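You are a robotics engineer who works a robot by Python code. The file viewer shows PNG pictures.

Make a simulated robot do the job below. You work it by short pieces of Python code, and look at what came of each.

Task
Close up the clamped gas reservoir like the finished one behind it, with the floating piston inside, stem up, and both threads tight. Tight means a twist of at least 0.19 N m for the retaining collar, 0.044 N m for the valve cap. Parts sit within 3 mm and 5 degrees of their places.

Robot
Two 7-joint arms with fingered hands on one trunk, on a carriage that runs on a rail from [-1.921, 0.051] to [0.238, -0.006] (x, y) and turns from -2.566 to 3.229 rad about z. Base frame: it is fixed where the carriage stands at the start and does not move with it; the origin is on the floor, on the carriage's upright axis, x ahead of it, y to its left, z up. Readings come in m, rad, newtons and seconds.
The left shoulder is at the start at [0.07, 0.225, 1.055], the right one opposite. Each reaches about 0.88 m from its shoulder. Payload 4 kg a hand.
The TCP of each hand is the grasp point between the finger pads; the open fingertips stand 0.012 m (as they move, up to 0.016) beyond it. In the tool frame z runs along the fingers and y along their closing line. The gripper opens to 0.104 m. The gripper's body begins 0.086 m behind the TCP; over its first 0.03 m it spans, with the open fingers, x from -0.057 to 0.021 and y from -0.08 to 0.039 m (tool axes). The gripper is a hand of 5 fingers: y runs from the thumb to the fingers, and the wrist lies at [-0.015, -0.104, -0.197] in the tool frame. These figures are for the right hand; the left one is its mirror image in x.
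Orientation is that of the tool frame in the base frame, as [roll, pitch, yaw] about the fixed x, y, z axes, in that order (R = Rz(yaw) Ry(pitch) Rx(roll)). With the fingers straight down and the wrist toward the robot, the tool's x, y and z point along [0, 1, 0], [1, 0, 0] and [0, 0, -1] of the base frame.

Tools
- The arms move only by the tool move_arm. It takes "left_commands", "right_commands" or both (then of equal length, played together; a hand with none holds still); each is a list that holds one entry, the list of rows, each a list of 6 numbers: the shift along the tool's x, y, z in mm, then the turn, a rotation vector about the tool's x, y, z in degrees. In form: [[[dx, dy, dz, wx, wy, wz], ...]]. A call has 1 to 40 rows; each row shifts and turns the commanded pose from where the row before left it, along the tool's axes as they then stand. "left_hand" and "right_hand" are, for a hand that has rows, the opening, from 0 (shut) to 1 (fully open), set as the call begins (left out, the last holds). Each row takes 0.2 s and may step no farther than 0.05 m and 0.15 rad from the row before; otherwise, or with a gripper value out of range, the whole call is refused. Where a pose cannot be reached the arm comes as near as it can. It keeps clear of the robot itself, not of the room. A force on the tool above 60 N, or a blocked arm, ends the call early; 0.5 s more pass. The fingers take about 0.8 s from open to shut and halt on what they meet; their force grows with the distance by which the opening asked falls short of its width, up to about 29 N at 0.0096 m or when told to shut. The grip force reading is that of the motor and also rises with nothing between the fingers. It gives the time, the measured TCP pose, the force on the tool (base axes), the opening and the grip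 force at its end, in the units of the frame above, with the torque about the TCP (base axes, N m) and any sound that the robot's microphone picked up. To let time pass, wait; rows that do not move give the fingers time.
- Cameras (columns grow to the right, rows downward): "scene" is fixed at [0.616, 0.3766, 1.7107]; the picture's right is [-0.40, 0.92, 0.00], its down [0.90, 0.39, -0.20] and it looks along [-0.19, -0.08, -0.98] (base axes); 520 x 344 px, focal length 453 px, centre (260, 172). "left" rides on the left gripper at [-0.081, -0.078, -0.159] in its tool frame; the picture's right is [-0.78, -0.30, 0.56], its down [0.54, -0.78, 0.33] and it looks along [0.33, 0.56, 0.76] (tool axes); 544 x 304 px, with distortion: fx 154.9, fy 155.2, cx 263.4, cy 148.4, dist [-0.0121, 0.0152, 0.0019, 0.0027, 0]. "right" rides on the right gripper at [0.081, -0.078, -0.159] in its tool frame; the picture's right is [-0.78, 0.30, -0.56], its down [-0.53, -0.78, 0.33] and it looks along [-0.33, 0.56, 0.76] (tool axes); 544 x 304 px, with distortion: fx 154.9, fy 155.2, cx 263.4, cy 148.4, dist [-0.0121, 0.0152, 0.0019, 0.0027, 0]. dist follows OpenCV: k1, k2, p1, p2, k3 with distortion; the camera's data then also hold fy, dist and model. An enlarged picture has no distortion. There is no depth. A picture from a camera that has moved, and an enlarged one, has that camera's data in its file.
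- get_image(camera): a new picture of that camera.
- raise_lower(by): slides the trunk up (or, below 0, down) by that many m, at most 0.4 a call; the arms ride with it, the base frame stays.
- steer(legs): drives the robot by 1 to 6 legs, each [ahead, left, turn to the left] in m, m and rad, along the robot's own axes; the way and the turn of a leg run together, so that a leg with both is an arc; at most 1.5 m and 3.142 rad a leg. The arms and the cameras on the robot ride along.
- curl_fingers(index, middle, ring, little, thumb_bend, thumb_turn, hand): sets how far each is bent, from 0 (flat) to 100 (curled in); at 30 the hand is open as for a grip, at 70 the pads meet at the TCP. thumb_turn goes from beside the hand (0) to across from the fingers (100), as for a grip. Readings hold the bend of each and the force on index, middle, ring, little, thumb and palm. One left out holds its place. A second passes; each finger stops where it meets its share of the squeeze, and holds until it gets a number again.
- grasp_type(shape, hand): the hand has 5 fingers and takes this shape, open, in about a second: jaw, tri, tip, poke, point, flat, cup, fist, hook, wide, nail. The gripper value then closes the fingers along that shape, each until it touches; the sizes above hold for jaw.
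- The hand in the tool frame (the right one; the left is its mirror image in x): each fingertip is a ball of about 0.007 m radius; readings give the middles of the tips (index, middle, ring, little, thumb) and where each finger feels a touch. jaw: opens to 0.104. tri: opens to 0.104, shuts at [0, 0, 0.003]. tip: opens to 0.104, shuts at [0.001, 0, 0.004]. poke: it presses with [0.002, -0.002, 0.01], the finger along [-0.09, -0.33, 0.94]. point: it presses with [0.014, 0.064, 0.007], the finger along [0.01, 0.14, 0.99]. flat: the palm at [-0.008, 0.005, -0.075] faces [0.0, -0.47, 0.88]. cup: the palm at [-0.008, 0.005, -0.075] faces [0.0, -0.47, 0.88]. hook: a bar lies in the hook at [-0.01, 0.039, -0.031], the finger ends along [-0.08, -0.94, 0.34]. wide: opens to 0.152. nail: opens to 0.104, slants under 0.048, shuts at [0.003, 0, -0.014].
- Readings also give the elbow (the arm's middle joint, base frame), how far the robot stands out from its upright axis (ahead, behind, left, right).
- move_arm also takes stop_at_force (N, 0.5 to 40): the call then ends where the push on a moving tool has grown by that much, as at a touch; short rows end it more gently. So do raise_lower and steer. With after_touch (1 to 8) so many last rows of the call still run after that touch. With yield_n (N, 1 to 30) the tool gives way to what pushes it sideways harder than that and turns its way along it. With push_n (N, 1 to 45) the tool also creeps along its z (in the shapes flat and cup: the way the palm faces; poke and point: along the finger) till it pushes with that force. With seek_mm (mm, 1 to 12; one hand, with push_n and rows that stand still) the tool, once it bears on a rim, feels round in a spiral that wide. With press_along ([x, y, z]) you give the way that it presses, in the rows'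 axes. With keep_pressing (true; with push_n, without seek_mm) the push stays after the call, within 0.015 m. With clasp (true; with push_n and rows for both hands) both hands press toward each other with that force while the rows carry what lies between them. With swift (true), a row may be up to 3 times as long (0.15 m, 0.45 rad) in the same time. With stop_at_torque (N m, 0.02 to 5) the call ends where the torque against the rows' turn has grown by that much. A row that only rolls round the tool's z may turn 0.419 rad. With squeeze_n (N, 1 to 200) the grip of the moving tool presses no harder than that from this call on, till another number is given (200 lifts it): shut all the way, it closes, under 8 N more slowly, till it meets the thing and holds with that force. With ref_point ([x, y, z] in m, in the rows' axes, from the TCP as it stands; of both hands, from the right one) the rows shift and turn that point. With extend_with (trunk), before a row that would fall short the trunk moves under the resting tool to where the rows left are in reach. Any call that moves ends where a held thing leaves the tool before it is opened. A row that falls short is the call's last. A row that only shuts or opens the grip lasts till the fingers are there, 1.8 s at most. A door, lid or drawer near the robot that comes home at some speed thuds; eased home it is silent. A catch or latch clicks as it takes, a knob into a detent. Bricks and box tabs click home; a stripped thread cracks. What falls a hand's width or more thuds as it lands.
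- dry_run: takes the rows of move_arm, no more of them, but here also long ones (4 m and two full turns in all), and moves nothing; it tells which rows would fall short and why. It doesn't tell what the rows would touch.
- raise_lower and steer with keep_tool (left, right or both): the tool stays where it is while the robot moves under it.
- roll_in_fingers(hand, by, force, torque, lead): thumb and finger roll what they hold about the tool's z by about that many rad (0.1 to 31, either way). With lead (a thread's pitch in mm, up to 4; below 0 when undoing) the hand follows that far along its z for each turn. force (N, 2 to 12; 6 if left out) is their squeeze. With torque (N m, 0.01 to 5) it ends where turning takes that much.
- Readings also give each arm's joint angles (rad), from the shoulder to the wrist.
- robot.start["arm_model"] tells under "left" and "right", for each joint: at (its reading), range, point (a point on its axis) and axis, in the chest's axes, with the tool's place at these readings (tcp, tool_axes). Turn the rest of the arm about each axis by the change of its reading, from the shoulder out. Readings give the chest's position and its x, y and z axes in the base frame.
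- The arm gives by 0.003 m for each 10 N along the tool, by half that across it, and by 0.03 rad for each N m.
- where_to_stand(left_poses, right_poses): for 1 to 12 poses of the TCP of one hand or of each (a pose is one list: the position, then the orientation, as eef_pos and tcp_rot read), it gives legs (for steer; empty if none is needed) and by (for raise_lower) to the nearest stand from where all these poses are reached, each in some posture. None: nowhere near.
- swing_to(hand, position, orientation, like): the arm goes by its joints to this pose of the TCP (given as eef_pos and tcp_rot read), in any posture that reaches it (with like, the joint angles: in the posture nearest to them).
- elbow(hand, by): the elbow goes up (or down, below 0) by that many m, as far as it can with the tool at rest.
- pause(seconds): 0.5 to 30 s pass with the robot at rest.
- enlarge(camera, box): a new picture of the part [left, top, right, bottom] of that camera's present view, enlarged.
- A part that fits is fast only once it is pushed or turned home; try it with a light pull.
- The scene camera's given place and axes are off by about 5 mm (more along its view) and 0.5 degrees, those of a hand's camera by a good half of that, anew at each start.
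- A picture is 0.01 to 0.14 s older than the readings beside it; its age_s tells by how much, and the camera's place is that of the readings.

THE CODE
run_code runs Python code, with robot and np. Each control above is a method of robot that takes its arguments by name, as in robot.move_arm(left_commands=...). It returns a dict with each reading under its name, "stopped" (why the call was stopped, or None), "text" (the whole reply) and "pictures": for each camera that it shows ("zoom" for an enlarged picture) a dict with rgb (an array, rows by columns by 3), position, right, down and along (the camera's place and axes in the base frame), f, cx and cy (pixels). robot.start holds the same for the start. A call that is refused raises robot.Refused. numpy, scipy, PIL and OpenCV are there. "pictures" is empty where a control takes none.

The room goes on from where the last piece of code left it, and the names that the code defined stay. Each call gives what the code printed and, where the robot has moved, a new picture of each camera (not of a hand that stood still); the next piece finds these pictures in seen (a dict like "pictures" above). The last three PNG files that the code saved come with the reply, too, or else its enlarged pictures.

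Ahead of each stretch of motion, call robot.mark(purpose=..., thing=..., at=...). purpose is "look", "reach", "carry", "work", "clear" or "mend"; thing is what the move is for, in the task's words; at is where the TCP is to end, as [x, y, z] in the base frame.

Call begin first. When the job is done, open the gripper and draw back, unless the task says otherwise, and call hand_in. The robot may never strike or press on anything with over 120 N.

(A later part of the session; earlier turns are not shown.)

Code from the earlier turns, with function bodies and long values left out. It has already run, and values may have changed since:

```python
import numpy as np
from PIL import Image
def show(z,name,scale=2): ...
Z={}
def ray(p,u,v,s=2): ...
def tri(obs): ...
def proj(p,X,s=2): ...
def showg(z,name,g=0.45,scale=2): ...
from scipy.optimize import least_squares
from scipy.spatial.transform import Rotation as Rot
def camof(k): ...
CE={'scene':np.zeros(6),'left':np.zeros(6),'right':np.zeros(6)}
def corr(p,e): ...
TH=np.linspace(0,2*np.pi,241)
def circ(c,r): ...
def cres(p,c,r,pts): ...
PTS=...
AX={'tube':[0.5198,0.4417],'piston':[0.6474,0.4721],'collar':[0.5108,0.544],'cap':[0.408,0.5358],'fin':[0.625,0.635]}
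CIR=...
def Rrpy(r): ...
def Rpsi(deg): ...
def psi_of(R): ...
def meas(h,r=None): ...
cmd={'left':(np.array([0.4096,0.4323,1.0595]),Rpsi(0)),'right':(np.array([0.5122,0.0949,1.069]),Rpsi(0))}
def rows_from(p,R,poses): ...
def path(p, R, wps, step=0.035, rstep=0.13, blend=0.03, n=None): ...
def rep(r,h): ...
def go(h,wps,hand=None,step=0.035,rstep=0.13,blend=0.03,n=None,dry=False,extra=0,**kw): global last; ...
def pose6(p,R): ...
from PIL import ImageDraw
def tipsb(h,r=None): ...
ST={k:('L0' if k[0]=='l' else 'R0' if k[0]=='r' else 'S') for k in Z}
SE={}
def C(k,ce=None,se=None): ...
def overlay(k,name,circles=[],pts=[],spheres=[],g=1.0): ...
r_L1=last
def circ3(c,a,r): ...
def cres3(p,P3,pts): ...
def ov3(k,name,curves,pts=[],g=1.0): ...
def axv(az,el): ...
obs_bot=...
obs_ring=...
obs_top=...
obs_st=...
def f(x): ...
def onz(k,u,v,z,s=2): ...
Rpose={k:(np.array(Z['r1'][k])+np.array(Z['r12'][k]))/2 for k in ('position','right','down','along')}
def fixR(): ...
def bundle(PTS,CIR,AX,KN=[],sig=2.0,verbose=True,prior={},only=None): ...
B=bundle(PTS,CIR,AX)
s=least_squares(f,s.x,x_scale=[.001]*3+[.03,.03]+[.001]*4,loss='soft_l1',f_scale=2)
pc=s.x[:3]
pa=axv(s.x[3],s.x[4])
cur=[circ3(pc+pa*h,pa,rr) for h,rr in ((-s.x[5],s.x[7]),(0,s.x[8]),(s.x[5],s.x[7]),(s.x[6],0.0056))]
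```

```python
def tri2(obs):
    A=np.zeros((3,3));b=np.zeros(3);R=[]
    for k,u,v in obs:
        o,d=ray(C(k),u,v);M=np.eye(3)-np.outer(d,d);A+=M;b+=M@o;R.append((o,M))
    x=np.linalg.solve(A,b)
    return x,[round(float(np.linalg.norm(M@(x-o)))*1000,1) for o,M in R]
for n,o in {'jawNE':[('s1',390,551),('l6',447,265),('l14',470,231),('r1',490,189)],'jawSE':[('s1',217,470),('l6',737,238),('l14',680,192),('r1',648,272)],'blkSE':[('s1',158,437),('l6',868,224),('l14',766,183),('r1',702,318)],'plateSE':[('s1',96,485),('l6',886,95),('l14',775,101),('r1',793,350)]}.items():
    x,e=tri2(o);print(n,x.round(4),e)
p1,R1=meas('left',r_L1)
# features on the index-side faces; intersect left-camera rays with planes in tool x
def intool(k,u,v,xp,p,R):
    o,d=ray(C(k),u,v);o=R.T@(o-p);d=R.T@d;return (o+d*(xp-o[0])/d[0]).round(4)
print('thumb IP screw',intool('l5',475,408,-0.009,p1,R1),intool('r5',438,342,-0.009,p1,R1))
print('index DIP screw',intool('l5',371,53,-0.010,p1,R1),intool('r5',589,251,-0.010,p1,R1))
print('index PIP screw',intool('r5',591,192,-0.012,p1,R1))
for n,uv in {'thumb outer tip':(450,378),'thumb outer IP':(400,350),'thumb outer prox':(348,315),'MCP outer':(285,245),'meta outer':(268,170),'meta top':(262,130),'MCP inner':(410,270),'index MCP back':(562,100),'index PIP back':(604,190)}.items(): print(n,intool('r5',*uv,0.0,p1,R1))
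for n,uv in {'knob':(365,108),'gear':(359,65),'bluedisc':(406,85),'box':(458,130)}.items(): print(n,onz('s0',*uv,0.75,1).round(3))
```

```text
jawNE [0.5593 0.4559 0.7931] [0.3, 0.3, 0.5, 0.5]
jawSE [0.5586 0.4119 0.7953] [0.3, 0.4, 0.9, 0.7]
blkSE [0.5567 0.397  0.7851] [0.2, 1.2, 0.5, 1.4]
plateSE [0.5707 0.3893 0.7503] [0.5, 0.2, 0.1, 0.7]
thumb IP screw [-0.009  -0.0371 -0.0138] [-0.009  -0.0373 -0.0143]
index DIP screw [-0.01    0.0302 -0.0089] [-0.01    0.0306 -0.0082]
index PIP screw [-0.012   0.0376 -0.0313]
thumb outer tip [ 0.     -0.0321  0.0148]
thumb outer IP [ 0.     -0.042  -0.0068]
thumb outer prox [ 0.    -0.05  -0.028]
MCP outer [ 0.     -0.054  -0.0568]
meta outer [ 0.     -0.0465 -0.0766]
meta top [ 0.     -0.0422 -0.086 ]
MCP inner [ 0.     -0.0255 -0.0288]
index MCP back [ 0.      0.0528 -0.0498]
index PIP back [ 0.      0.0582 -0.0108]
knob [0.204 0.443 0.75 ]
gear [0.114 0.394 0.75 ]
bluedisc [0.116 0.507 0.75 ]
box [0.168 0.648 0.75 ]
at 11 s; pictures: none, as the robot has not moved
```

```python
ZT=0.739
def handmodel(w,shape='tri',side=1):
    h=w/2+0.007;k=(w-0.035)
    caps=[]
    def ch(pts,name):
        for (a,ra),(b,rb) in zip(pts[:-1],pts[1:]):
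            for t in np.linspace(0,1,6): caps.append((name,np.array(a)*(1-t)+np.array(b)*t,ra*(1-t)+rb*t))
    ch([((0,-h,0.0065),.0078),((0,-0.037-0.38*k,-0.014),.010),((0,-0.040-0.27*k,-0.043),.014),((0,-0.035-0.12*k,-0.07),.019),((0.003,-0.035,-0.10),.02)],'thumb')
    xs={'tri':[-0.006,0.011],'tip':[-0.001],'jaw':[-0.006,0.011,0.028]}[shape]
    for x in xs:
        ch([((x,h-0.001,0.007),.0075),((x,0.0305+0.42*k,-0.009),.009),((x,0.0376+0.28*k,-0.031),.010),((x-0.004,0.028,-0.07),.011)],'finger')
    for x,dz in [(0.011,0),(0.028,-0.005),(0.044,-0.015)][len(xs)-1:]:
        ch([((x,-0.005,-0.05+dz),.008),((x,0.004,-0.033+dz),.009),((x,0.027,-0.034+dz),.011),((x+0.002,0.028,-0.07+dz),.011)],'curled')
    for x in (-0.006,0.01,0.028,0.042):
        ch([((x,0.024,-0.075-max(0,x-0.02)*0.6),.016),((x*0.7+0.005,-0.035,-0.115),.022)],'palm')
    ch([((0.015,-0.05,-0.127),.032),((0.015,-0.072,-0.155),.038),((0.015,-0.104,-0.197),.055)],'wrist')
    ch([((-0.083,-0.082,-0.165),.024),((-0.088,-0.088,-0.172),.024)],'camera')
    ch([((-0.08,-0.09,-0.175),.008),((-0.02,-0.085,-0.175),.008)],'camarm')
    names=[c[0] for c in caps];P=np.array([c[1] for c in caps]);P[:,0]*=side
    return np.array(names),P,np.array([c[2] for c in caps])
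def dbox(P,lo,hi):
    lo=np.array(lo);hi=np.array(hi);q=np.maximum(lo-P,P-hi);return np.linalg.norm(np.maximum(q,0),axis=1)+np.minimum(q.max(1),0)
def dcyl(P,c,r,z1):
    q=np.stack([np.linalg.norm(P[:,:2]-np.array(c),axis=1)-r,P[:,2]-z1],1);return np.linalg.norm(np.maximum(q,0),axis=1)+np.minimum(q.max(1),0)
OBS={'table':lambda P:dbox(P,[-0.5,0.302,0.6],[0.718,1.2,ZT]),
'plate':lambda P:dbox(P,[0.461,0.389,0.7],[0.573,0.481,0.754]),
'jawE':lambda P:dbox(P,[0.544,0.412,0.7],[0.5595,0.457,0.795]),
'jawW':lambda P:dbox(P,[0.474,0.413,0.7],[0.491,0.459,0.795]),
'blk':lambda P:dbox(P,[0.476,0.396,0.7],[0.559,0.413,0.786]),
'tube':lambda P:dcyl(P,B['a_tube'],0.028,0.863),
'fin':lambda P:np.minimum(dcyl(P,B['a_fin'],0.0305,0.857),dcyl(P,B['a_fin'],0.015,0.883)),
'red':lambda P:dcyl(P,B['p_red'][:2],0.007,0.755),
'collar':lambda P:dcyl(P,B['a_collar'],0.031,0.754),
'endcap':lambda P:np.minimum(dcyl(P,B['a_cap'],0.027,0.765),dcyl(P,B['a_cap'],0.005,0.778)),
'knob':lambda P:dcyl(P,[0.204,0.443],0.025,0.80),
'box':lambda P:dbox(P,[-0.2,0.63,0.7],[0.2,1.0,0.95])}
def clear(p,R,w,shape='tri',side=1,skip=(),top=4):
    names,P,rad=handmodel(w,shape,side);W=p+P@R.T;out=[]
    for n,fn in OBS.items():
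        if n in skip: continue
        d=fn(W)-rad;i=d.argmin();out.append((round(float(d[i])*1000,1),n,str(names[i])))
    return sorted(out)[:top]
def Rlean(psi,al,de=0):
    # al>0: body leans to the index side; de: pitch about tool x
    return Rpsi(psi)@Rot.from_rotvec([0,np.radians(al),0]).as_matrix()@Rot.from_rotvec([np.radians(de),0,0]).as_matrix()
print(Rlean(-18.3,50).round(2))
G=pc.copy();G[2]=0.7638
for al in (35,42,50,56):
  for de in (0,8,14):
    for ps in (-18.3,-13):
        R=Rlean(ps,al,de);p=G-R@np.array([0.0025,0,0.002])
        print(al,de,ps,'y.axis %.1f'%np.degrees(np.arcsin(R[:,1]@pa)),'beta %.0f'%np.degrees(np.arccos(-R[:,2]@pa)),clear(p,R,0.062,top=3))
```

```text
[[ 0.2   0.95  0.24]
 [ 0.61 -0.31  0.73]
 [ 0.77  0.   -0.64]]
35 0 -18.3 y.axis 0.0 beta 96 [(1.2, 'jawE', 'thumb'), (6.0, 'tube', 'wrist'), (7.1, 'blk', 'thumb')]
35 0 -13 y.axis -4.0 beta 97 [(2.4, 'jawE', 'thumb'), (6.5, 'blk', 'thumb'), (8.3, 'table', 'finger')]
35 8 -18.3 y.axis 0.9 beta 96 [(4.2, 'table', 'finger'), (7.4, 'jawE', 'thumb'), (11.6, 'blk', 'thumb')]
35 8 -13 y.axis -3.0 beta 97 [(4.2, 'table', 'finger'), (8.9, 'jawE', 'thumb'), (11.3, 'plate', 'thumb')]
35 14 -18.3 y.axis 1.6 beta 96 [(1.1, 'table', 'finger'), (11.6, 'jawE', 'thumb'), (13.3, 'plate', 'thumb')]
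35 14 -13 y.axis -2.3 beta 97 [(1.1, 'table', 'finger'), (12.9, 'plate', 'thumb'), (13.0, 'jawE', 'thumb')]
42 0 -18.3 y.axis 0.0 beta 89 [(-0.7, 'jawE', 'thumb'), (3.0, 'blk', 'thumb'), (7.9, 'table', 'finger')]
42 0 -13 y.axis -4.0 beta 90 [(1.0, 'jawE', 'thumb'), (4.0, 'blk', 'thumb'), (7.9, 'table', 'finger')]
42 8 -18.3 y.axis -0.1 beta 89 [(4.1, 'table', 'finger'), (5.2, 'jawE', 'thumb'), (8.5, 'blk', 'thumb')]
42 8 -13 y.axis -4.0 beta 90 [(4.1, 'table', 'finger'), (7.7, 'jawE', 'thumb'), (9.6, 'blk', 'thumb')]
42 14 -18.3 y.axis -0.1 beta 89 [(1.4, 'table', 'finger'), (10.0, 'jawE', 'thumb'), (12.1, 'blk', 'thumb')]
42 14 -13 y.axis -4.0 beta 91 [(1.4, 'table', 'finger'), (12.1, 'jawE', 'thumb'), (12.5, 'plate', 'thumb')]
50 0 -18.3 y.axis 0.0 beta 81 [(-2.0, 'jawE', 'thumb'), (-0.6, 'blk', 'thumb'), (7.6, 'table', 'finger')]
50 0 -13 y.axis -4.0 beta 82 [(1.0, 'jawE', 'thumb'), (1.3, 'blk', 'thumb'), (7.6, 'plate', 'thumb')]
50 8 -18.3 y.axis -1.2 beta 82 [(4.2, 'jawE', 'thumb'), (4.3, 'table', 'finger'), (5.5, 'blk', 'thumb')]
50 8 -13 y.axis -5.1 beta 82 [(4.3, 'table', 'finger'), (7.6, 'blk', 'thumb'), (7.7, 'jawE', 'thumb')]
50 14 -18.3 y.axis -2.1 beta 82 [(1.9, 'table', 'finger'), (9.0, 'jawE', 'thumb'), (9.8, 'blk', 'thumb')]
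50 14 -13 y.axis -5.9 beta 83 [(1.9, 'table', 'finger'), (11.6, 'jawE', 'thumb'), (11.9, 'blk', 'thumb')]
56 0 -18.3 y.axis 0.0 beta 75 [(-2.5, 'jawE', 'thumb'), (-2.4, 'blk', 'thumb'), (6.9, 'plate', 'thumb')]
56 0 -13 y.axis -4.0 beta 76 [(-0.0, 'blk', 'thumb'), (1.6, 'jawE', 'thumb'), (6.9, 'plate', 'thumb')]
56 8 -18.3 y.axis -2.0 beta 76 [(3.0, 'blk', 'thumb'), (4.2, 'jawE', 'thumb'), (4.6, 'table', 'finger')]
56 8 -13 y.axis -5.9 beta 76 [(4.6, 'table', 'finger'), (5.8, 'blk', 'thumb'), (7.6, 'jawE', 'thumb')]
56 14 -18.3 y.axis -3.5 beta 76 [(2.5, 'table', 'finger'), (7.7, 'blk', 'thumb'), (8.6, 'jawE', 'thumb')]
56 14 -13 y.axis -7.3 beta 77 [(2.5, 'table', 'finger'), (10.7, 'blk', 'thumb'), (11.4, 'jawE', 'thumb')]
at 11 s; pictures: none, as the robot has not moved
```

```python
Rg=Rlean(-17.5,45,11)
pg=G-Rg@np.array([0.0025,-0.002,0.003])
print(pg,clear(pg,Rg,0.062),'y.axis',np.degrees(np.arcsin(Rg[:,1]@pa)))
pre=pg-Rg[:,2]*0.05+np.array([0.004,0,0.008])
cmd['left']=(meas('left')[0],Rpsi(7))
wps=[([0.635,0.43,0.86],Rlean(-8,25,6)),(pre,Rg)]
ps=path(*cmd['left'],wps,step=0.03)
for p,R in ps: print(p.round(3),clear(p,R,0.065,top=2))
for t in (0.25,0.5,0.75): print(clear(pre*(1-t)+pg*t,Rg,0.062,top=2))
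r=go('left',wps+[(pg,Rg)],dry=True)
s_t=Rg.T@pa;print('axis in tool',s_t)
# placing candidates
def place_pose(psi,al,xy):
    R=Rlean(psi,-al,0);s=R@s_t;res=np.arccos(s[2]);hc=0.0228*np.sin(res)+0.0115*np.cos(res)
    c=np.array([*xy,ZT+hc]);return c-R@np.array([0.0025,-0.002,0.003]),R,np.degrees(res)
for psi in (-15,10,35):
  for al in (45,52):
    p,R,res=place_pose(psi,al,(0.385,0.405));print(psi,al,'resid %.0f'%res,p.round(3),clear(p,R,0.062))
    r=go('left',wps+[(pg,Rg),(pg+[0.01,-0.01,0.06],Rg),([0.6,0.37,0.93],Rlean(-10,30,5)),([0.42,0.38,0.92],Rlean(psi,-20,0)),(p+[0,0,0.04],R),(p,R)],dry=True,step=0.05,rstep=0.3)
```

```text
[0.62904877 0.42697955 0.76384473] [(3.3, 'table', 'finger'), (9.5, 'jawE', 'thumb'), (11.4, 'blk', 'thumb'), (13.6, 'plate', 'thumb')] y.axis -1.2608552332500744
[0.633 0.464 0.868] [(37.3, 'tube', 'thumb'), (67.5, 'jawE', 'thumb')]
[0.634 0.454 0.866] [(35.1, 'tube', 'thumb'), (66.2, 'jawE', 'thumb')]
[0.634 0.444 0.863] [(34.0, 'tube', 'thumb'), (65.3, 'jawE', 'thumb')]
[0.635 0.434 0.86 ] [(33.5, 'tube', 'thumb'), (63.4, 'jawE', 'thumb')]
[0.634 0.423 0.849] [(32.6, 'tube', 'thumb'), (55.6, 'jawE', 'thumb')]
[0.633 0.41  0.833] [(35.2, 'tube', 'thumb'), (42.9, 'jawE', 'thumb')]
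[0.632 0.397 0.815] [(31.9, 'jawE', 'thumb'), (37.3, 'blk', 'thumb')]
[0.632 0.391 0.807] [(29.4, 'jawE', 'thumb'), (32.4, 'blk', 'thumb')]
[(22.9, 'jawE', 'thumb'), (26.2, 'blk', 'thumb')]
[(15.7, 'jawE', 'thumb'), (19.2, 'blk', 'thumb')]
[(12.5, 'jawE', 'thumb'), (13.9, 'table', 'finger')]
every row is in reach
left fingertips at the last pose, as now bent (base frame): [[0.633, 0.429, 0.759], [0.626, 0.4, 0.804], [0.624, 0.406, 0.821], [0.625, 0.409, 0.833], [0.621, 0.431, 0.763]]
axis in tool [-0.99799958 -0.0220043  -0.05926754]
-15 45 resid 42 [0.387 0.405 0.767] [(7.4, 'table', 'finger'), (15.6, 'endcap', 'curled'), (22.7, 'plate', 'finger'), (25.7, 'jawW', 'finger')]
every row is in reach
left fingertips at the last pose, as now bent (base frame): [[0.39, 0.4, 0.764], [0.394, 0.445, 0.793], [0.393, 0.463, 0.787], [0.395, 0.474, 0.784], [0.378, 0.405, 0.763]]
-15 52 resid 35 [0.387 0.405 0.765] [(4.6, 'endcap', 'palm'), (5.8, 'table', 'finger'), (20.0, 'plate', 'curled'), (25.2, 'jawW', 'finger')]
every row is in reach
left fingertips at the last pose, as now bent (base frame): [[0.39, 0.4, 0.763], [0.395, 0.448, 0.787], [0.394, 0.465, 0.779], [0.396, 0.476, 0.774], [0.378, 0.405, 0.762]]
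10 45 resid 42 [0.387 0.406 0.767] [(7.4, 'table', 'finger'), (8.1, 'endcap', 'curled'), (28.1, 'plate', 'finger'), (35.7, 'jawW', 'finger')]
every row is in reach
left fingertips at the last pose, as now bent (base frame): [[0.392, 0.402, 0.764], [0.376, 0.445, 0.793], [0.368, 0.461, 0.787], [0.365, 0.472, 0.784], [0.379, 0.402, 0.764]]
10 52 resid 35 [0.387 0.406 0.765] [(-1.4, 'endcap', 'curled'), (5.8, 'table', 'finger'), (27.3, 'plate', 'finger'), (36.3, 'jawW', 'finger')]
every row is in reach
left fingertips at the last pose, as now bent (base frame): [[0.392, 0.403, 0.763], [0.376, 0.449, 0.786], [0.368, 0.464, 0.779], [0.365, 0.475, 0.774], [0.379, 0.403, 0.762]]
35 45 resid 42 [0.386 0.406 0.767] [(7.4, 'table', 'finger'), (23.2, 'endcap', 'curled'), (33.3, 'plate', 'finger'), (34.7, 'knob', 'wrist')]
every row is in reach
left fingertips at the last pose, as now bent (base frame): [[0.392, 0.406, 0.764], [0.36, 0.438, 0.793], [0.346, 0.449, 0.787], [0.339, 0.458, 0.784], [0.38, 0.4, 0.763]]
35 52 resid 35 [0.386 0.407 0.765] [(5.8, 'table', 'finger'), (17.6, 'knob', 'wrist'), (20.7, 'endcap', 'curled'), (33.4, 'plate', 'finger')]
every row is in reach
left fingertips at the last pose, as now bent (base frame): [[0.392, 0.406, 0.763], [0.358, 0.441, 0.786], [0.345, 0.451, 0.779], [0.337, 0.46, 0.774], [0.381, 0.4, 0.762]]
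at 11 s; pictures: scene
```

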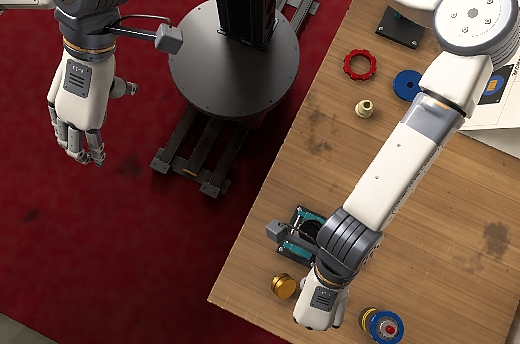

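```python
robot.mark(purpose='mend',thing='floating piston',at=[float(v) for v in pg])
last=robot.grasp_type(shape='tri',hand='left');print(last['left_fingertips'],last['left_bend'])
r=go('left',wps,hand=0.6,step=0.025,rstep=0.1,extra=1)
print(r['left_fingertips'],r['left_bend'],r['left_elbow'])
Z['l16']=show(robot.enlarge(camera='left',box=[225,125,345,235]),'l16.png');ST['l16']='L6'
Z['s16']=show(robot.enlarge(camera='scene',box=[220,220,360,330]),'s16.png');ST['s16']='S'
def pistcurves(c,a): return [circ3(c+a*h,a,rr) for h,rr in ((-0.0117,0.0225),(0,0.0237),(0.0117,0.0225),(0.0302,0.0055))]
T=tipsb('left')
ov3('l16','o1.png',pistcurves(pc,pa),pts=[T[0],T[1],T[4]])
```

```text
[[-0.0065, 0.05, 0.0057], [0.0093, 0.0517, 0.0038], [0.0249, -0.0073, -0.0556], [0.0357, -0.0093, -0.0617], [-0.0012, -0.057, 0.0019]] [35.0, 36.0, 95.0, 97.0, 34.0, 98.0]
t 14.1 stopped None left pos [0.6327 0.39   0.8071] psi -9.7 z [ 0.031  0.715 -0.698] cmd-meas [-1.   1.  -0.5]
  F [0.1, -1.1, 0.1] T [-0.01, 0.0, -0.03] open 0.0613 grip 0.1 ff [0.1, 0.0, 0.0, 0.0, 0.0, 0.0] q [-1.079, 2.506, 0.536, 1.688, 0.864, -0.99, 0.922]
   left joints allow a turn about the tool's z of : [1.047, -0.349]
[[-0.0085, 0.0389, 0.004], [0.0089, 0.038, 0.0043], [0.0257, -0.0069, -0.0552], [0.0359, -0.0079, -0.0626], [-0.0001, -0.0396, 0.0029]] [46.0, 46.0, 95.0, 96.0, 47.0, 100.0] [0.3231, 0.4203, 1.1726]
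at 14 s; pictures: scene, left, l16.png, s16.png, o1.png
```

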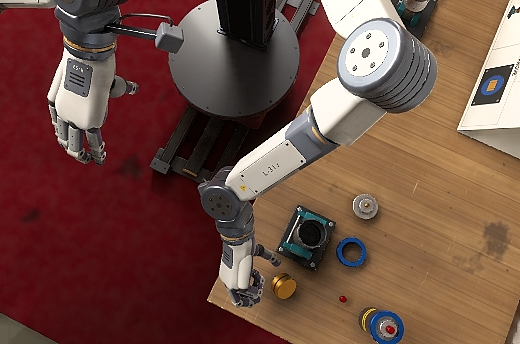

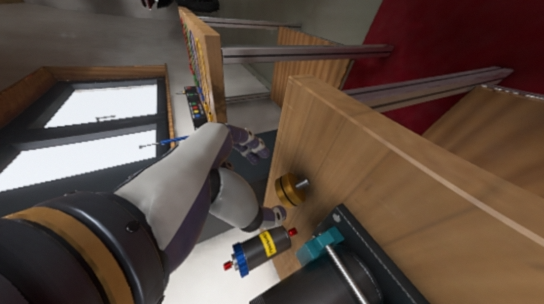

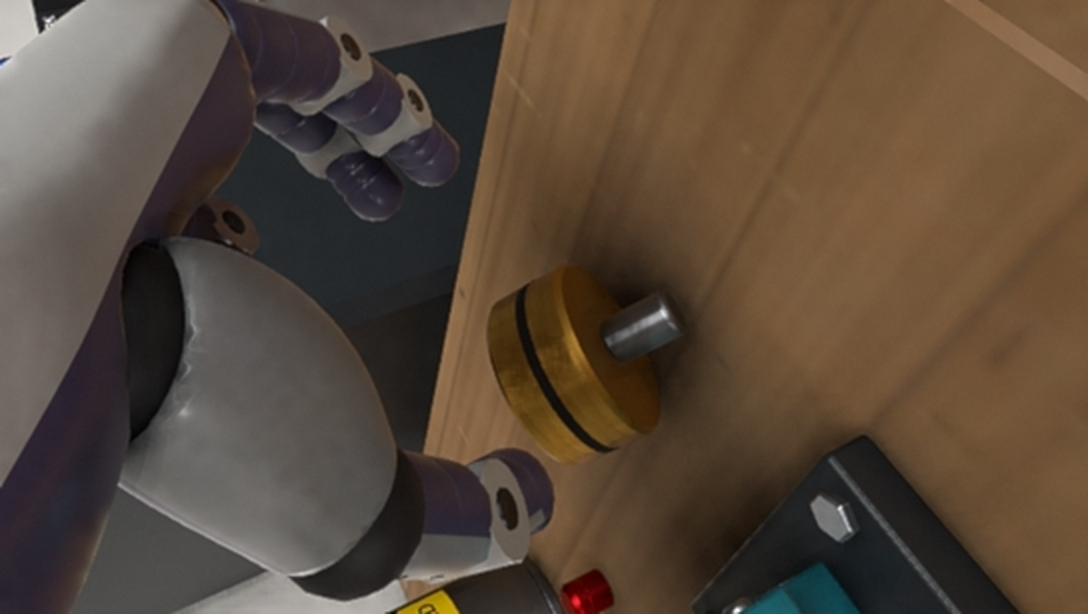

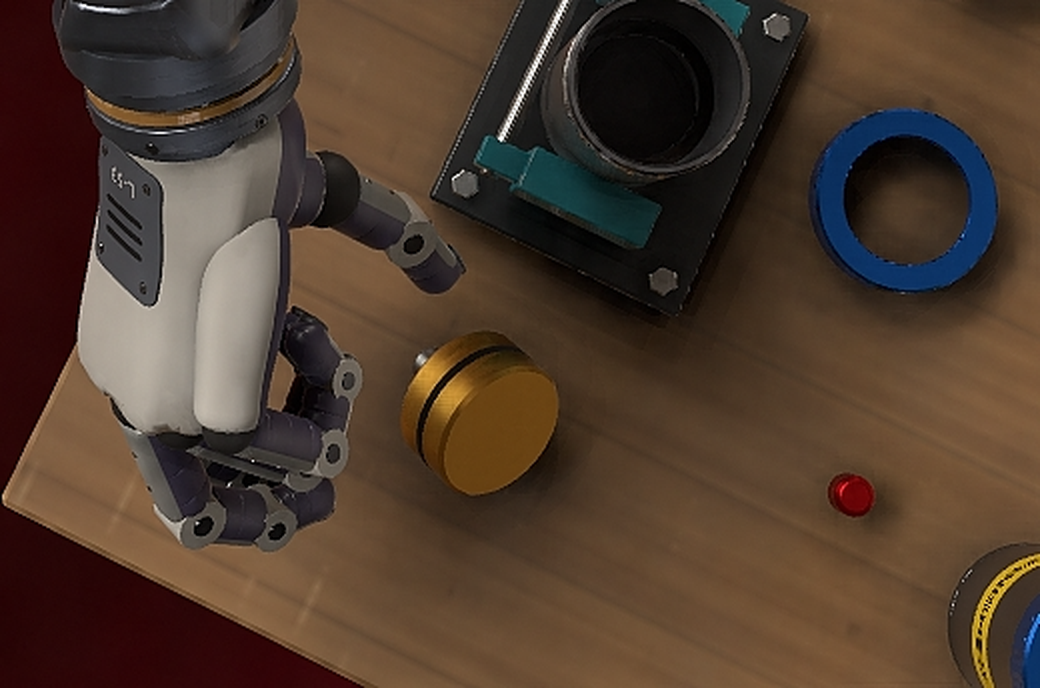

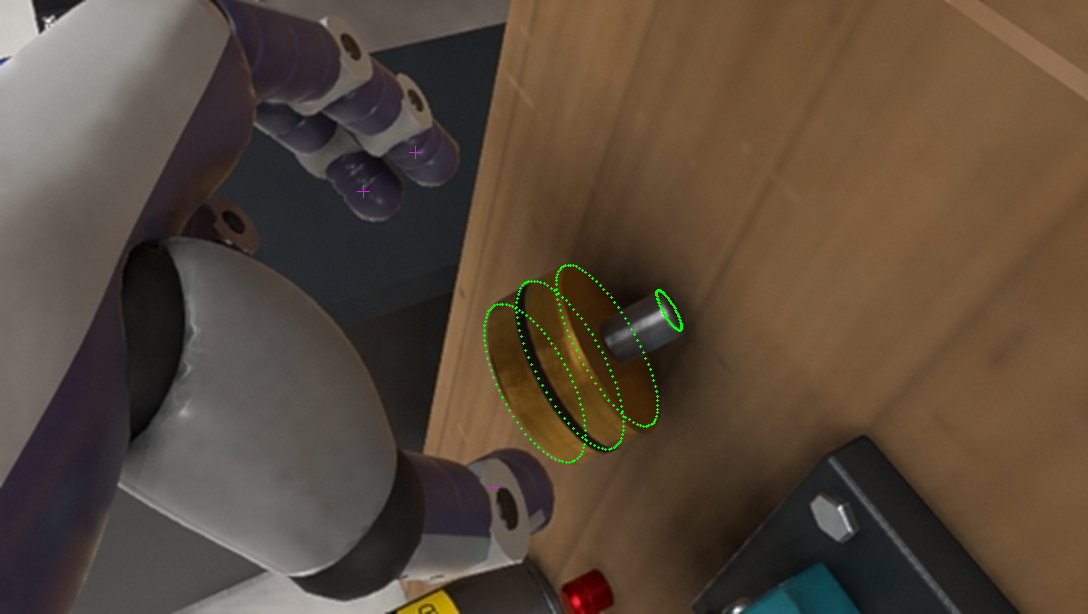

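```python
pg=G-Rg@np.array([0.0003,-0.002,0.0035])
r=go('left',[(pg-Rg[:,2]*0.022+[0.001,0,0.002],Rg),(pg,Rg)],step=0.01,blend=0.008,stop_at_force=4,extra=1)
print(r['left_fingertips'])
Z['l17']=show(robot.enlarge(camera='left',box=[225,135,325,225]),'l17.png');ST['l17']='L7'
Z['s17']=show(robot.enlarge(camera='scene',box=[240,240,330,325]),'s17.png');ST['s17']='S'
T=tipsb('left')
ov3('l17','o1.png',pistcurves(pc,pa),pts=[T[0],T[1],T[4]]);ov3('s17','o2.png',pistcurves(pc,pa),pts=[T[0],T[1],T[4]])
p,R=meas('left');print('piston in tool',(R.T@(pc-p)).round(4))
```

```text
t 16.8 stopped None left pos [0.6284 0.43   0.7672] psi -9.5 z [ 0.028  0.72  -0.694] cmd-meas [ 1.1 -1.9 -1.5]
  F [0.1, -0.2, 0.1] T [0.0, 0.02, -0.01] open 0.0613 grip 0.1 ff [0.0, 0.0, 0.0, 0.1, 0.1, 0.0] q [-1.155, 2.452, 0.497, 1.641, 0.752, -0.925, 0.963]
   left joints allow a turn about the tool's z of : [1.047, -0.175]
[[-0.0085, 0.0389, 0.004], [0.0089, 0.038, 0.0043], [0.0257, -0.0069, -0.0552], [0.0359, -0.0079, -0.0626], [-0.0001, -0.0396, 0.0029]]
piston in tool [-0.0026 -0.0003  0.004 ]
at 17 s; pictures: scene, left, s17.png, o1.png, o2.png
```

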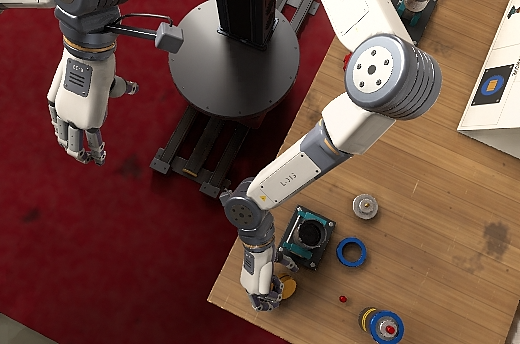

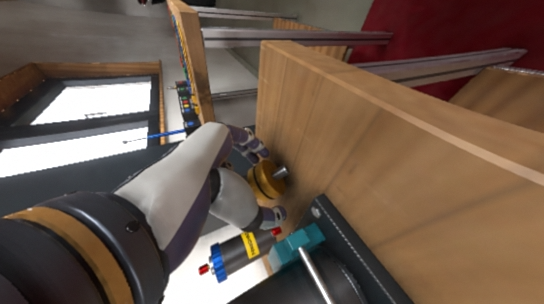

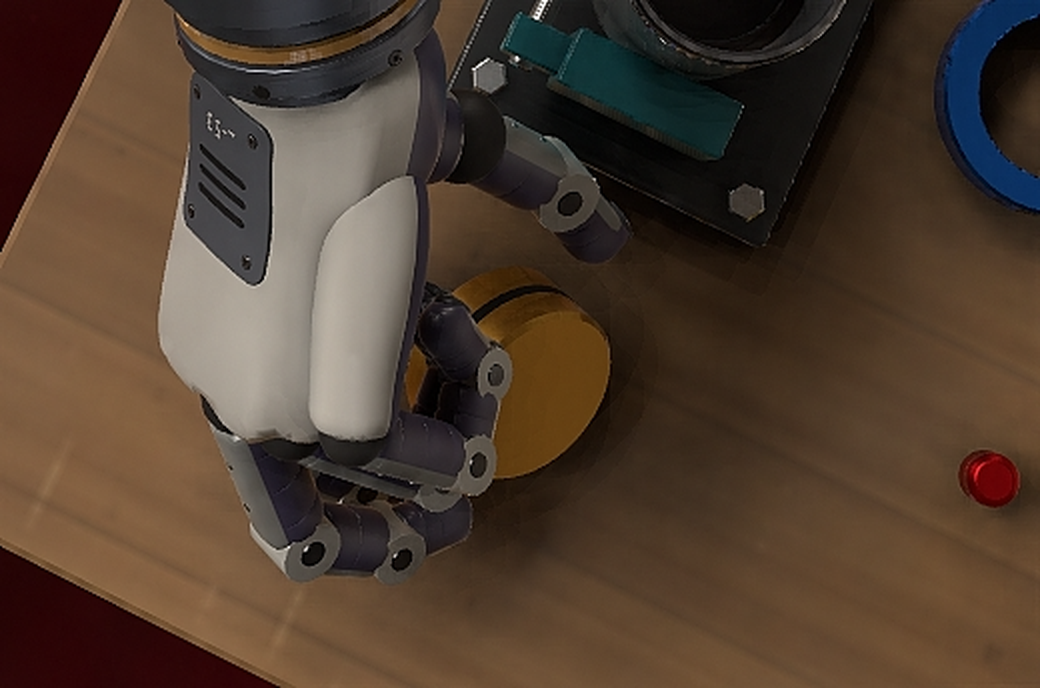

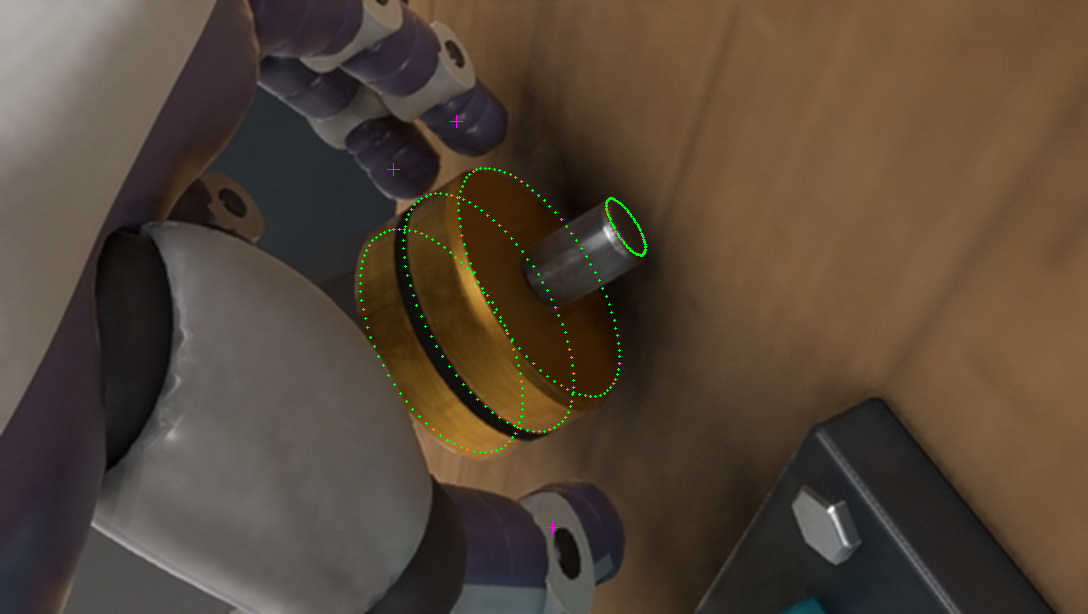

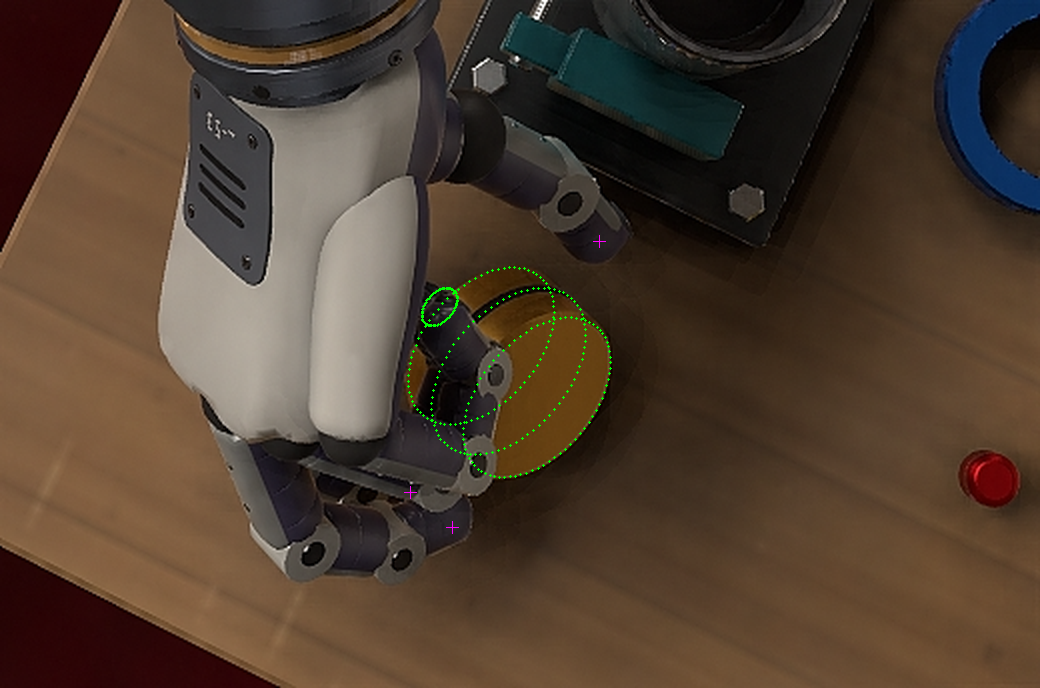

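```python
p0,R0=cmd['left']
r=go('left',[(p0+R0@np.array([-0.0012,0,0.0006]),R0)],n=1)
r=robot.move_arm(left_commands=[[[0]*6]],left_hand=0.0,squeeze_n=12);last=r;rep(r,'left');print(r['left_fingertips'])
Z['l18']=show(robot.enlarge(camera='left',box=[225,135,325,225]),'l18.png');ST['l18']='L8'
Z['s18']=show(robot.enlarge(camera='scene',box=[240,240,330,325]),'s18.png');ST['s18']='S'
T=tipsb('left')
ov3('l18','o1.png',pistcurves(pc,pa),pts=[T[0],T[1],T[4]]);ov3('s18','o2.png',pistcurves(pc,pa),pts=[T[0],T[1],T[4]])
```

```text
t 17.4 stopped None left pos [0.6271 0.4289 0.7627] psi -9.6 z [ 0.028  0.72  -0.694] cmd-meas [ 2.2 -1.2  1.8]
  F [-1.0, -0.9, 0.4] T [0.04, 0.01, -0.01] open 0.0613 grip 0.0 ff [0.0, 0.1, 0.1, 0.0, 0.0, 0.1] q [-1.164, 2.456, 0.497, 1.639, 0.749, -0.923, 0.969]
   left joints allow a turn about the tool's z of : [1.047, -0.175]
t 19.2 stopped None left pos [0.6273 0.4288 0.7629] psi -9.5 z [ 0.028  0.72  -0.694] cmd-meas [ 2.  -1.1  1.6]
  F [0.4, -0.1, 0.2] T [-0.04, 0.0, 0.01] open 0.0409 grip 11.9 ff [5.5, 5.3, 0.0, 0.0, 10.8, 0.1] q [-1.162, 2.456, 0.499, 1.639, 0.749, -0.923, 0.969]
   left_mean force : [-0.05, -0.26, 0.06]
   left_touch : [[-0.0074, 0.0234, 0.0037], [0.0089, 0.0237, 0.004], None, None, [0.0002, -0.0235, 0.0029]]
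   right_mean force : [0.03, -0.08, -0.06]
   left joints allow a turn about the tool's z of : [1.047, -0.175]
[[-0.0089, 0.0271, 0.0042], [0.0083, 0.0279, 0.004], [0.0258, -0.0074, -0.0622], [0.0356, -0.0079, -0.0669], [-0.0003, -0.0288, 0.003]]
at 19 s; pictures: scene, left, s18.png, o1.png, o2.png
```

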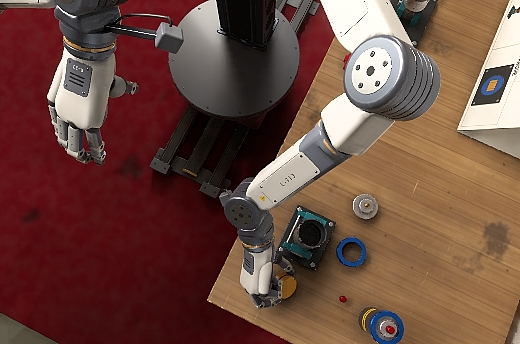

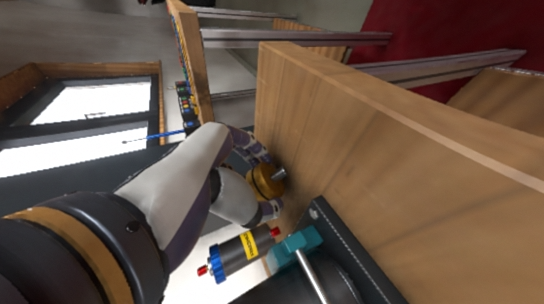

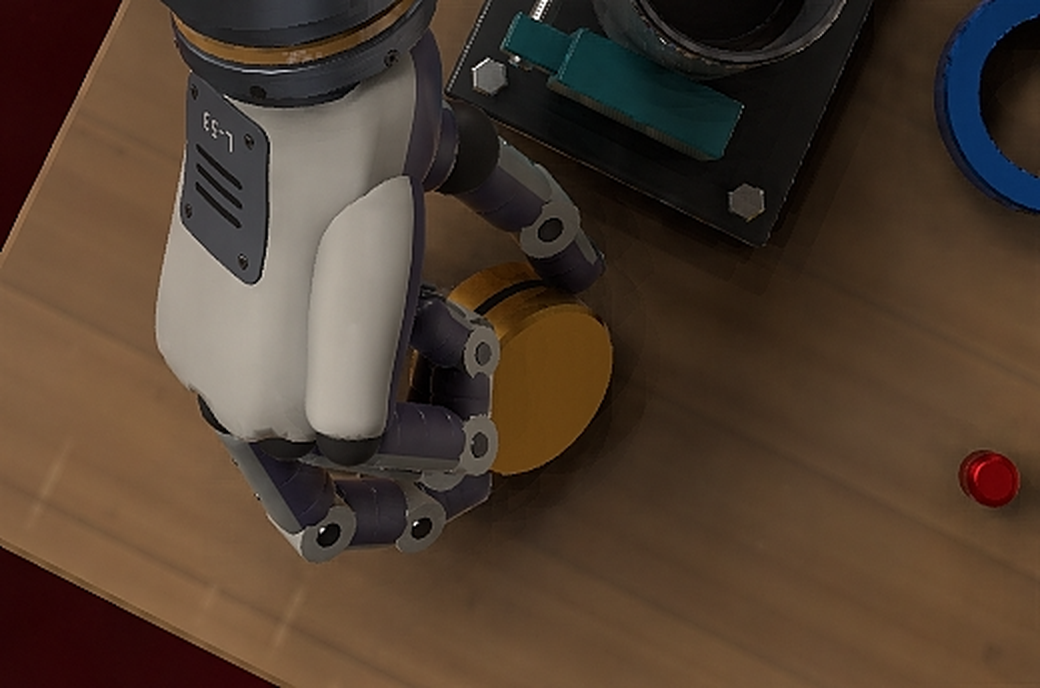

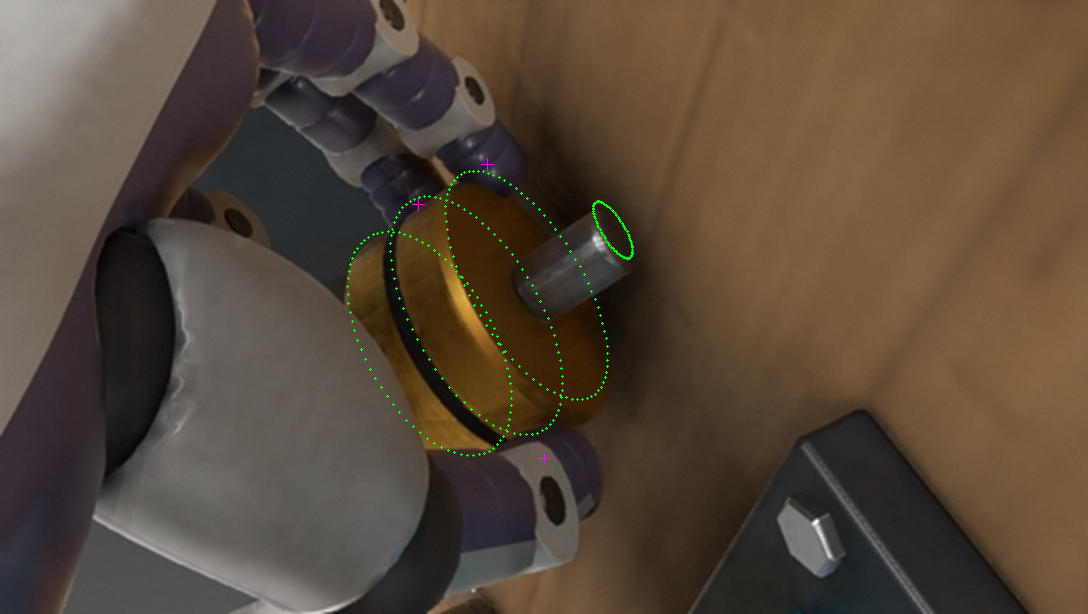

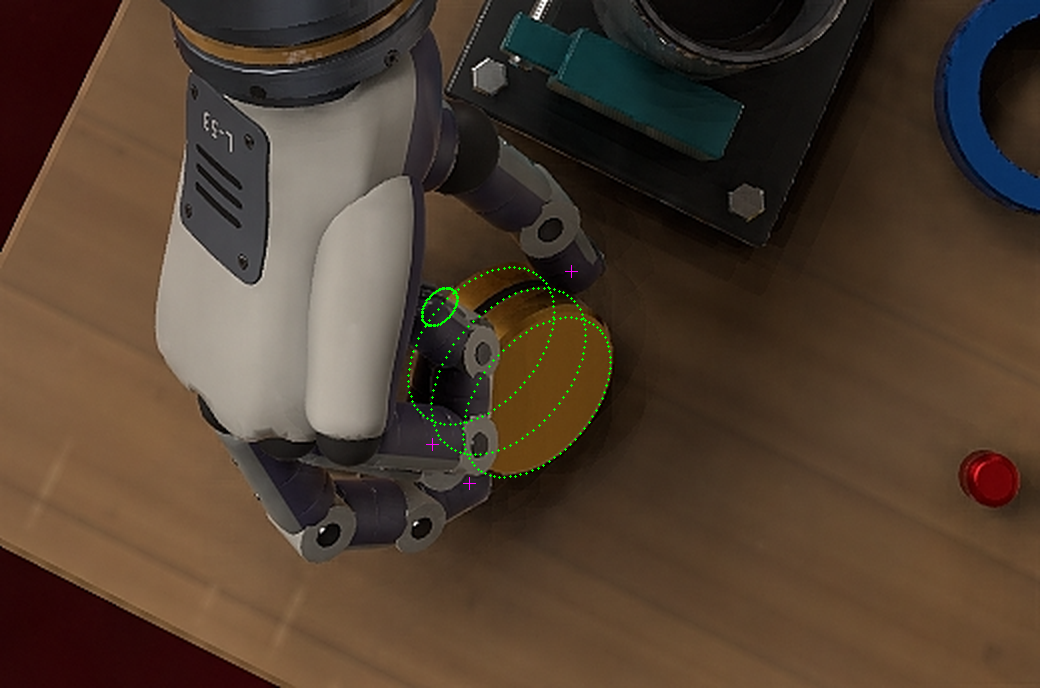

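```python
p0,R0=cmd['left']
r=go('left',[(p0+[0.003,0,0.022],R0)],n=4,extra=3)
print(r['left_fingertips'])
Z['l19']=show(robot.enlarge(camera='left',box=[225,135,325,225]),'l19.png');ST['l19']='L9'
Z['s19']=show(robot.enlarge(camera='scene',box=[240,240,330,325]),'s19.png');ST['s19']='S'
```

```text
t 20.7 stopped None left pos [0.6303 0.4288 0.7873] psi -9.7 z [ 0.031  0.719 -0.694] cmd-meas [ 2.  -1.1 -0.8]
  F [-0.3, 0.2, -0.4] T [-0.03, -0.01, -0.01] open 0.0413 grip 11.9 ff [5.8, 5.2, 0.0, 0.1, 11.0, 0.1] q [-1.105, 2.449, 0.494, 1.653, 0.799, -0.927, 0.915]
   left_mean force : [0.18, 0.05, -0.5]
   left_touch : [[-0.0067, 0.0231, 0.0044], [0.008, 0.0234, 0.0037], None, None, [0.0001, -0.0243, 0.003]]
   right_mean force : [-0.45, -0.04, -0.38]
   left joints allow a turn about the tool's z of : [1.047, -0.349]
[[-0.0089, 0.0271, 0.0042], [0.0083, 0.0279, 0.004], [0.0251, -0.0047, -0.0653], [0.0356, -0.0064, -0.0697], [-0.0003, -0.0288, 0.003]]
at 21 s; pictures: scene, left, l19.png, s19.png
```

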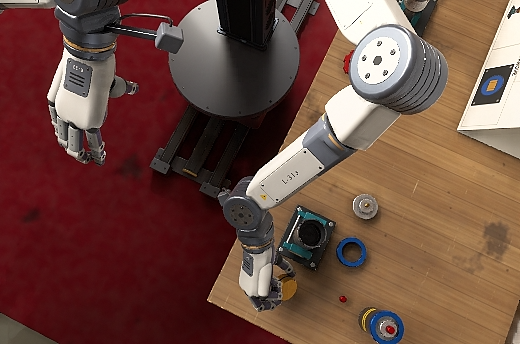

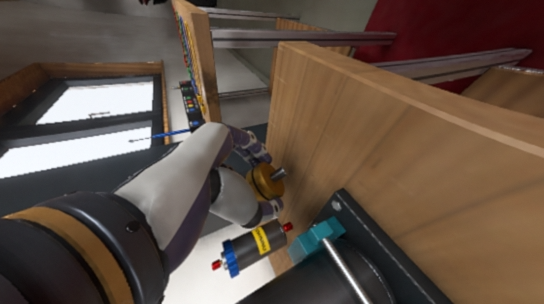

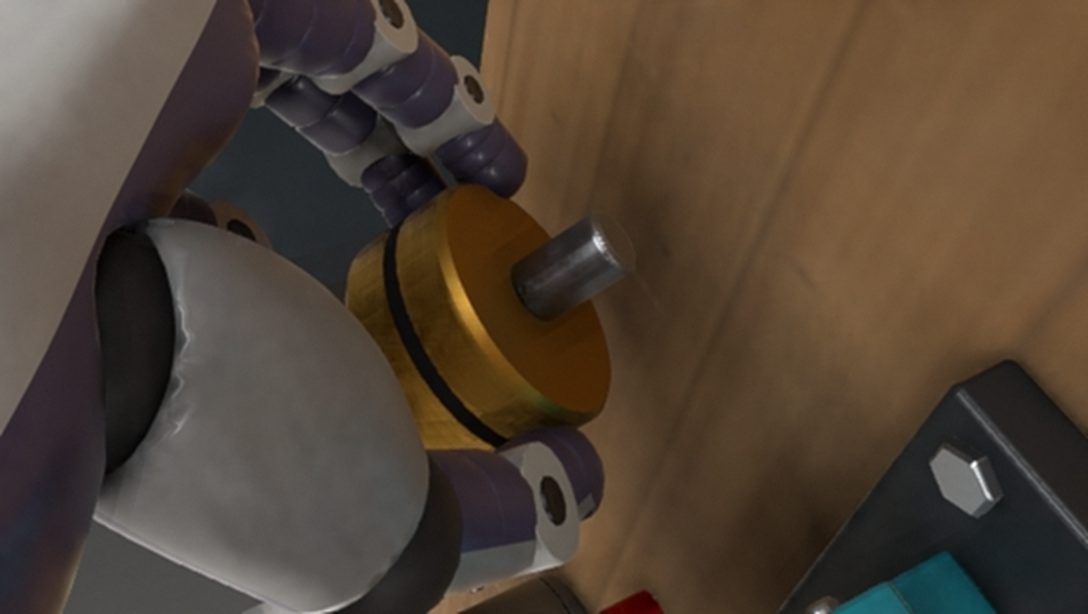

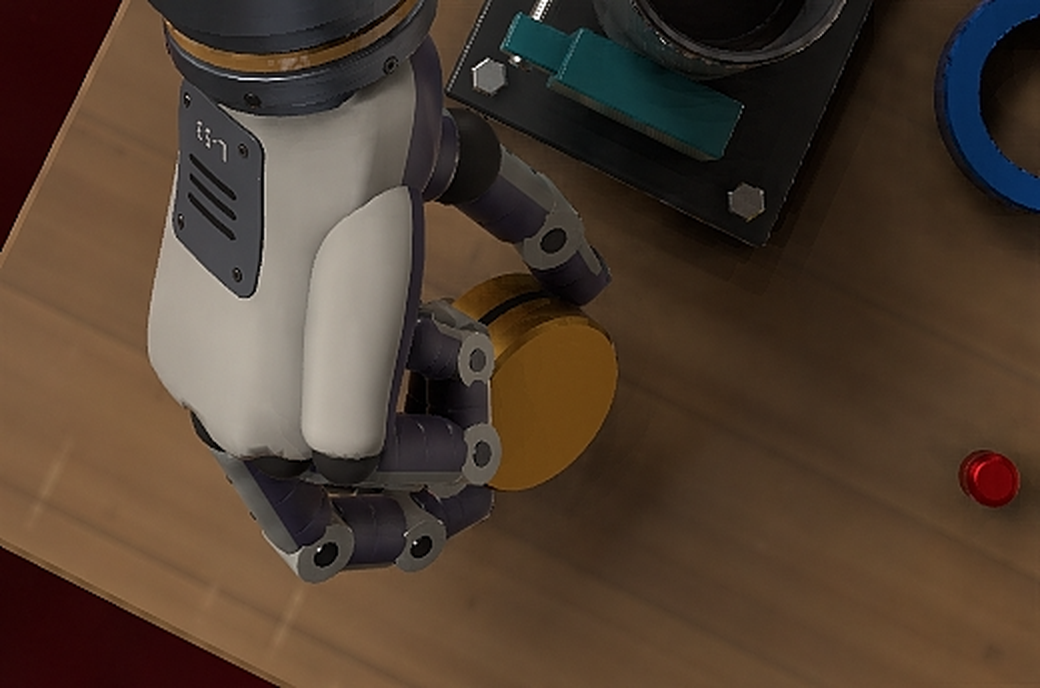

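```python
def fit_in_tool(k,obs,x0,r=None,free=(0,1,2,3,4),prior=None):
    # obs: list of (h,radius,pts); pose in tool frame through the nominal mount plus fitted mount error
    p,R=meas('left',r);cam=camtool(k)
    def f(x):
        c=x[:3];a=axv(x[3],x[4]);res=[]
        for h,rr,pts in obs: res+=list(cres3(cam,circ3(c+a*h,a,rr),pts)/2)
        if prior is not None: res+=list((x-np.array(x0))/np.array(prior))
        return np.array(res)
    s=least_squares(f,x0,x_scale=[.001]*3+[.03,.03],loss='soft_l1');return s
def camtool(k):
    M=np.array([[-0.7766,-0.2957,0.5563],[0.5339,-0.7777,0.332],[0.3344,0.5547,0.7619]])
    q=dict(Z[k]);q.update(position=np.array([-0.0812,-0.0784,-0.1583]),right=M[0],down=M[1],along=M[2]);return corr(q,CE['left'])
s=fit_in_tool('l19',[(0,0.0237,[(394,232),(391,280),(410,345),(450,402),(495,441)]),(0.0117,0.0225,[(470,186),(449,215),(460,290),(510,370),(580,412),(608,375),(580,290),(520,212)]),(0.0302,0.0053,[(600,217),(632,260),(618,222),(605,255)])],[0,0,0.004,np.pi,0],prior=[.003,.001,.003,1,1])
print(s.x[:3].round(4),axv(*s.x[3:]).round(3),np.sqrt((s.fun**2).mean()))
c_t=s.x[:3];s_t=axv(*s.x[3:])
def place_pose(psi,al,xy):
    R=Rlean(psi,-al,0);s=R@s_t;res=np.arccos(s[2]);hc=0.0228*np.sin(res)+0.0115*np.cos(res)
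    c=np.array([*xy,ZT+hc]);return c-R@c_t,R,np.degrees(res)
for xy in [(0.365,0.39),(0.355,0.385)]:
  for psi in (0,15,30):
    p,R,res=place_pose(psi,56,xy);print(xy,psi,'resid %.0f'%res,p.round(3),clear(p,R,0.07))
```

```text
[ 0.0036 -0.0025  0.0044] [-0.999  0.    -0.048] 1.1791951249461337
(0.365, 0.39) 0 resid 31 [0.367 0.392 0.766] [(4.1, 'endcap', 'palm'), (6.6, 'table', 'finger'), (37.0, 'box', 'wrist'), (39.8, 'plate', 'finger')]
(0.365, 0.39) 15 resid 31 [0.367 0.392 0.766] [(6.6, 'table', 'finger'), (14.8, 'endcap', 'curled'), (32.5, 'knob', 'wrist'), (45.5, 'plate', 'finger')]
(0.365, 0.39) 30 resid 31 [0.366 0.393 0.766] [(6.6, 'knob', 'wrist'), (6.6, 'table', 'finger'), (37.0, 'endcap', 'curled'), (48.7, 'plate', 'finger')]
(0.355, 0.385) 0 resid 31 [0.357 0.387 0.766] [(6.6, 'table', 'finger'), (10.9, 'endcap', 'palm'), (34.4, 'box', 'wrist'), (49.4, 'plate', 'finger')]
(0.355, 0.385) 15 resid 31 [0.357 0.387 0.766] [(6.6, 'table', 'finger'), (25.1, 'endcap', 'curled'), (25.6, 'knob', 'wrist'), (49.5, 'box', 'wrist')]
(0.355, 0.385) 30 resid 31 [0.356 0.388 0.766] [(2.1, 'knob', 'wrist'), (6.6, 'table', 'finger'), (48.1, 'endcap', 'curled'), (58.4, 'plate', 'finger')]
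at 21 s; pictures: none, as the robot has not moved
```

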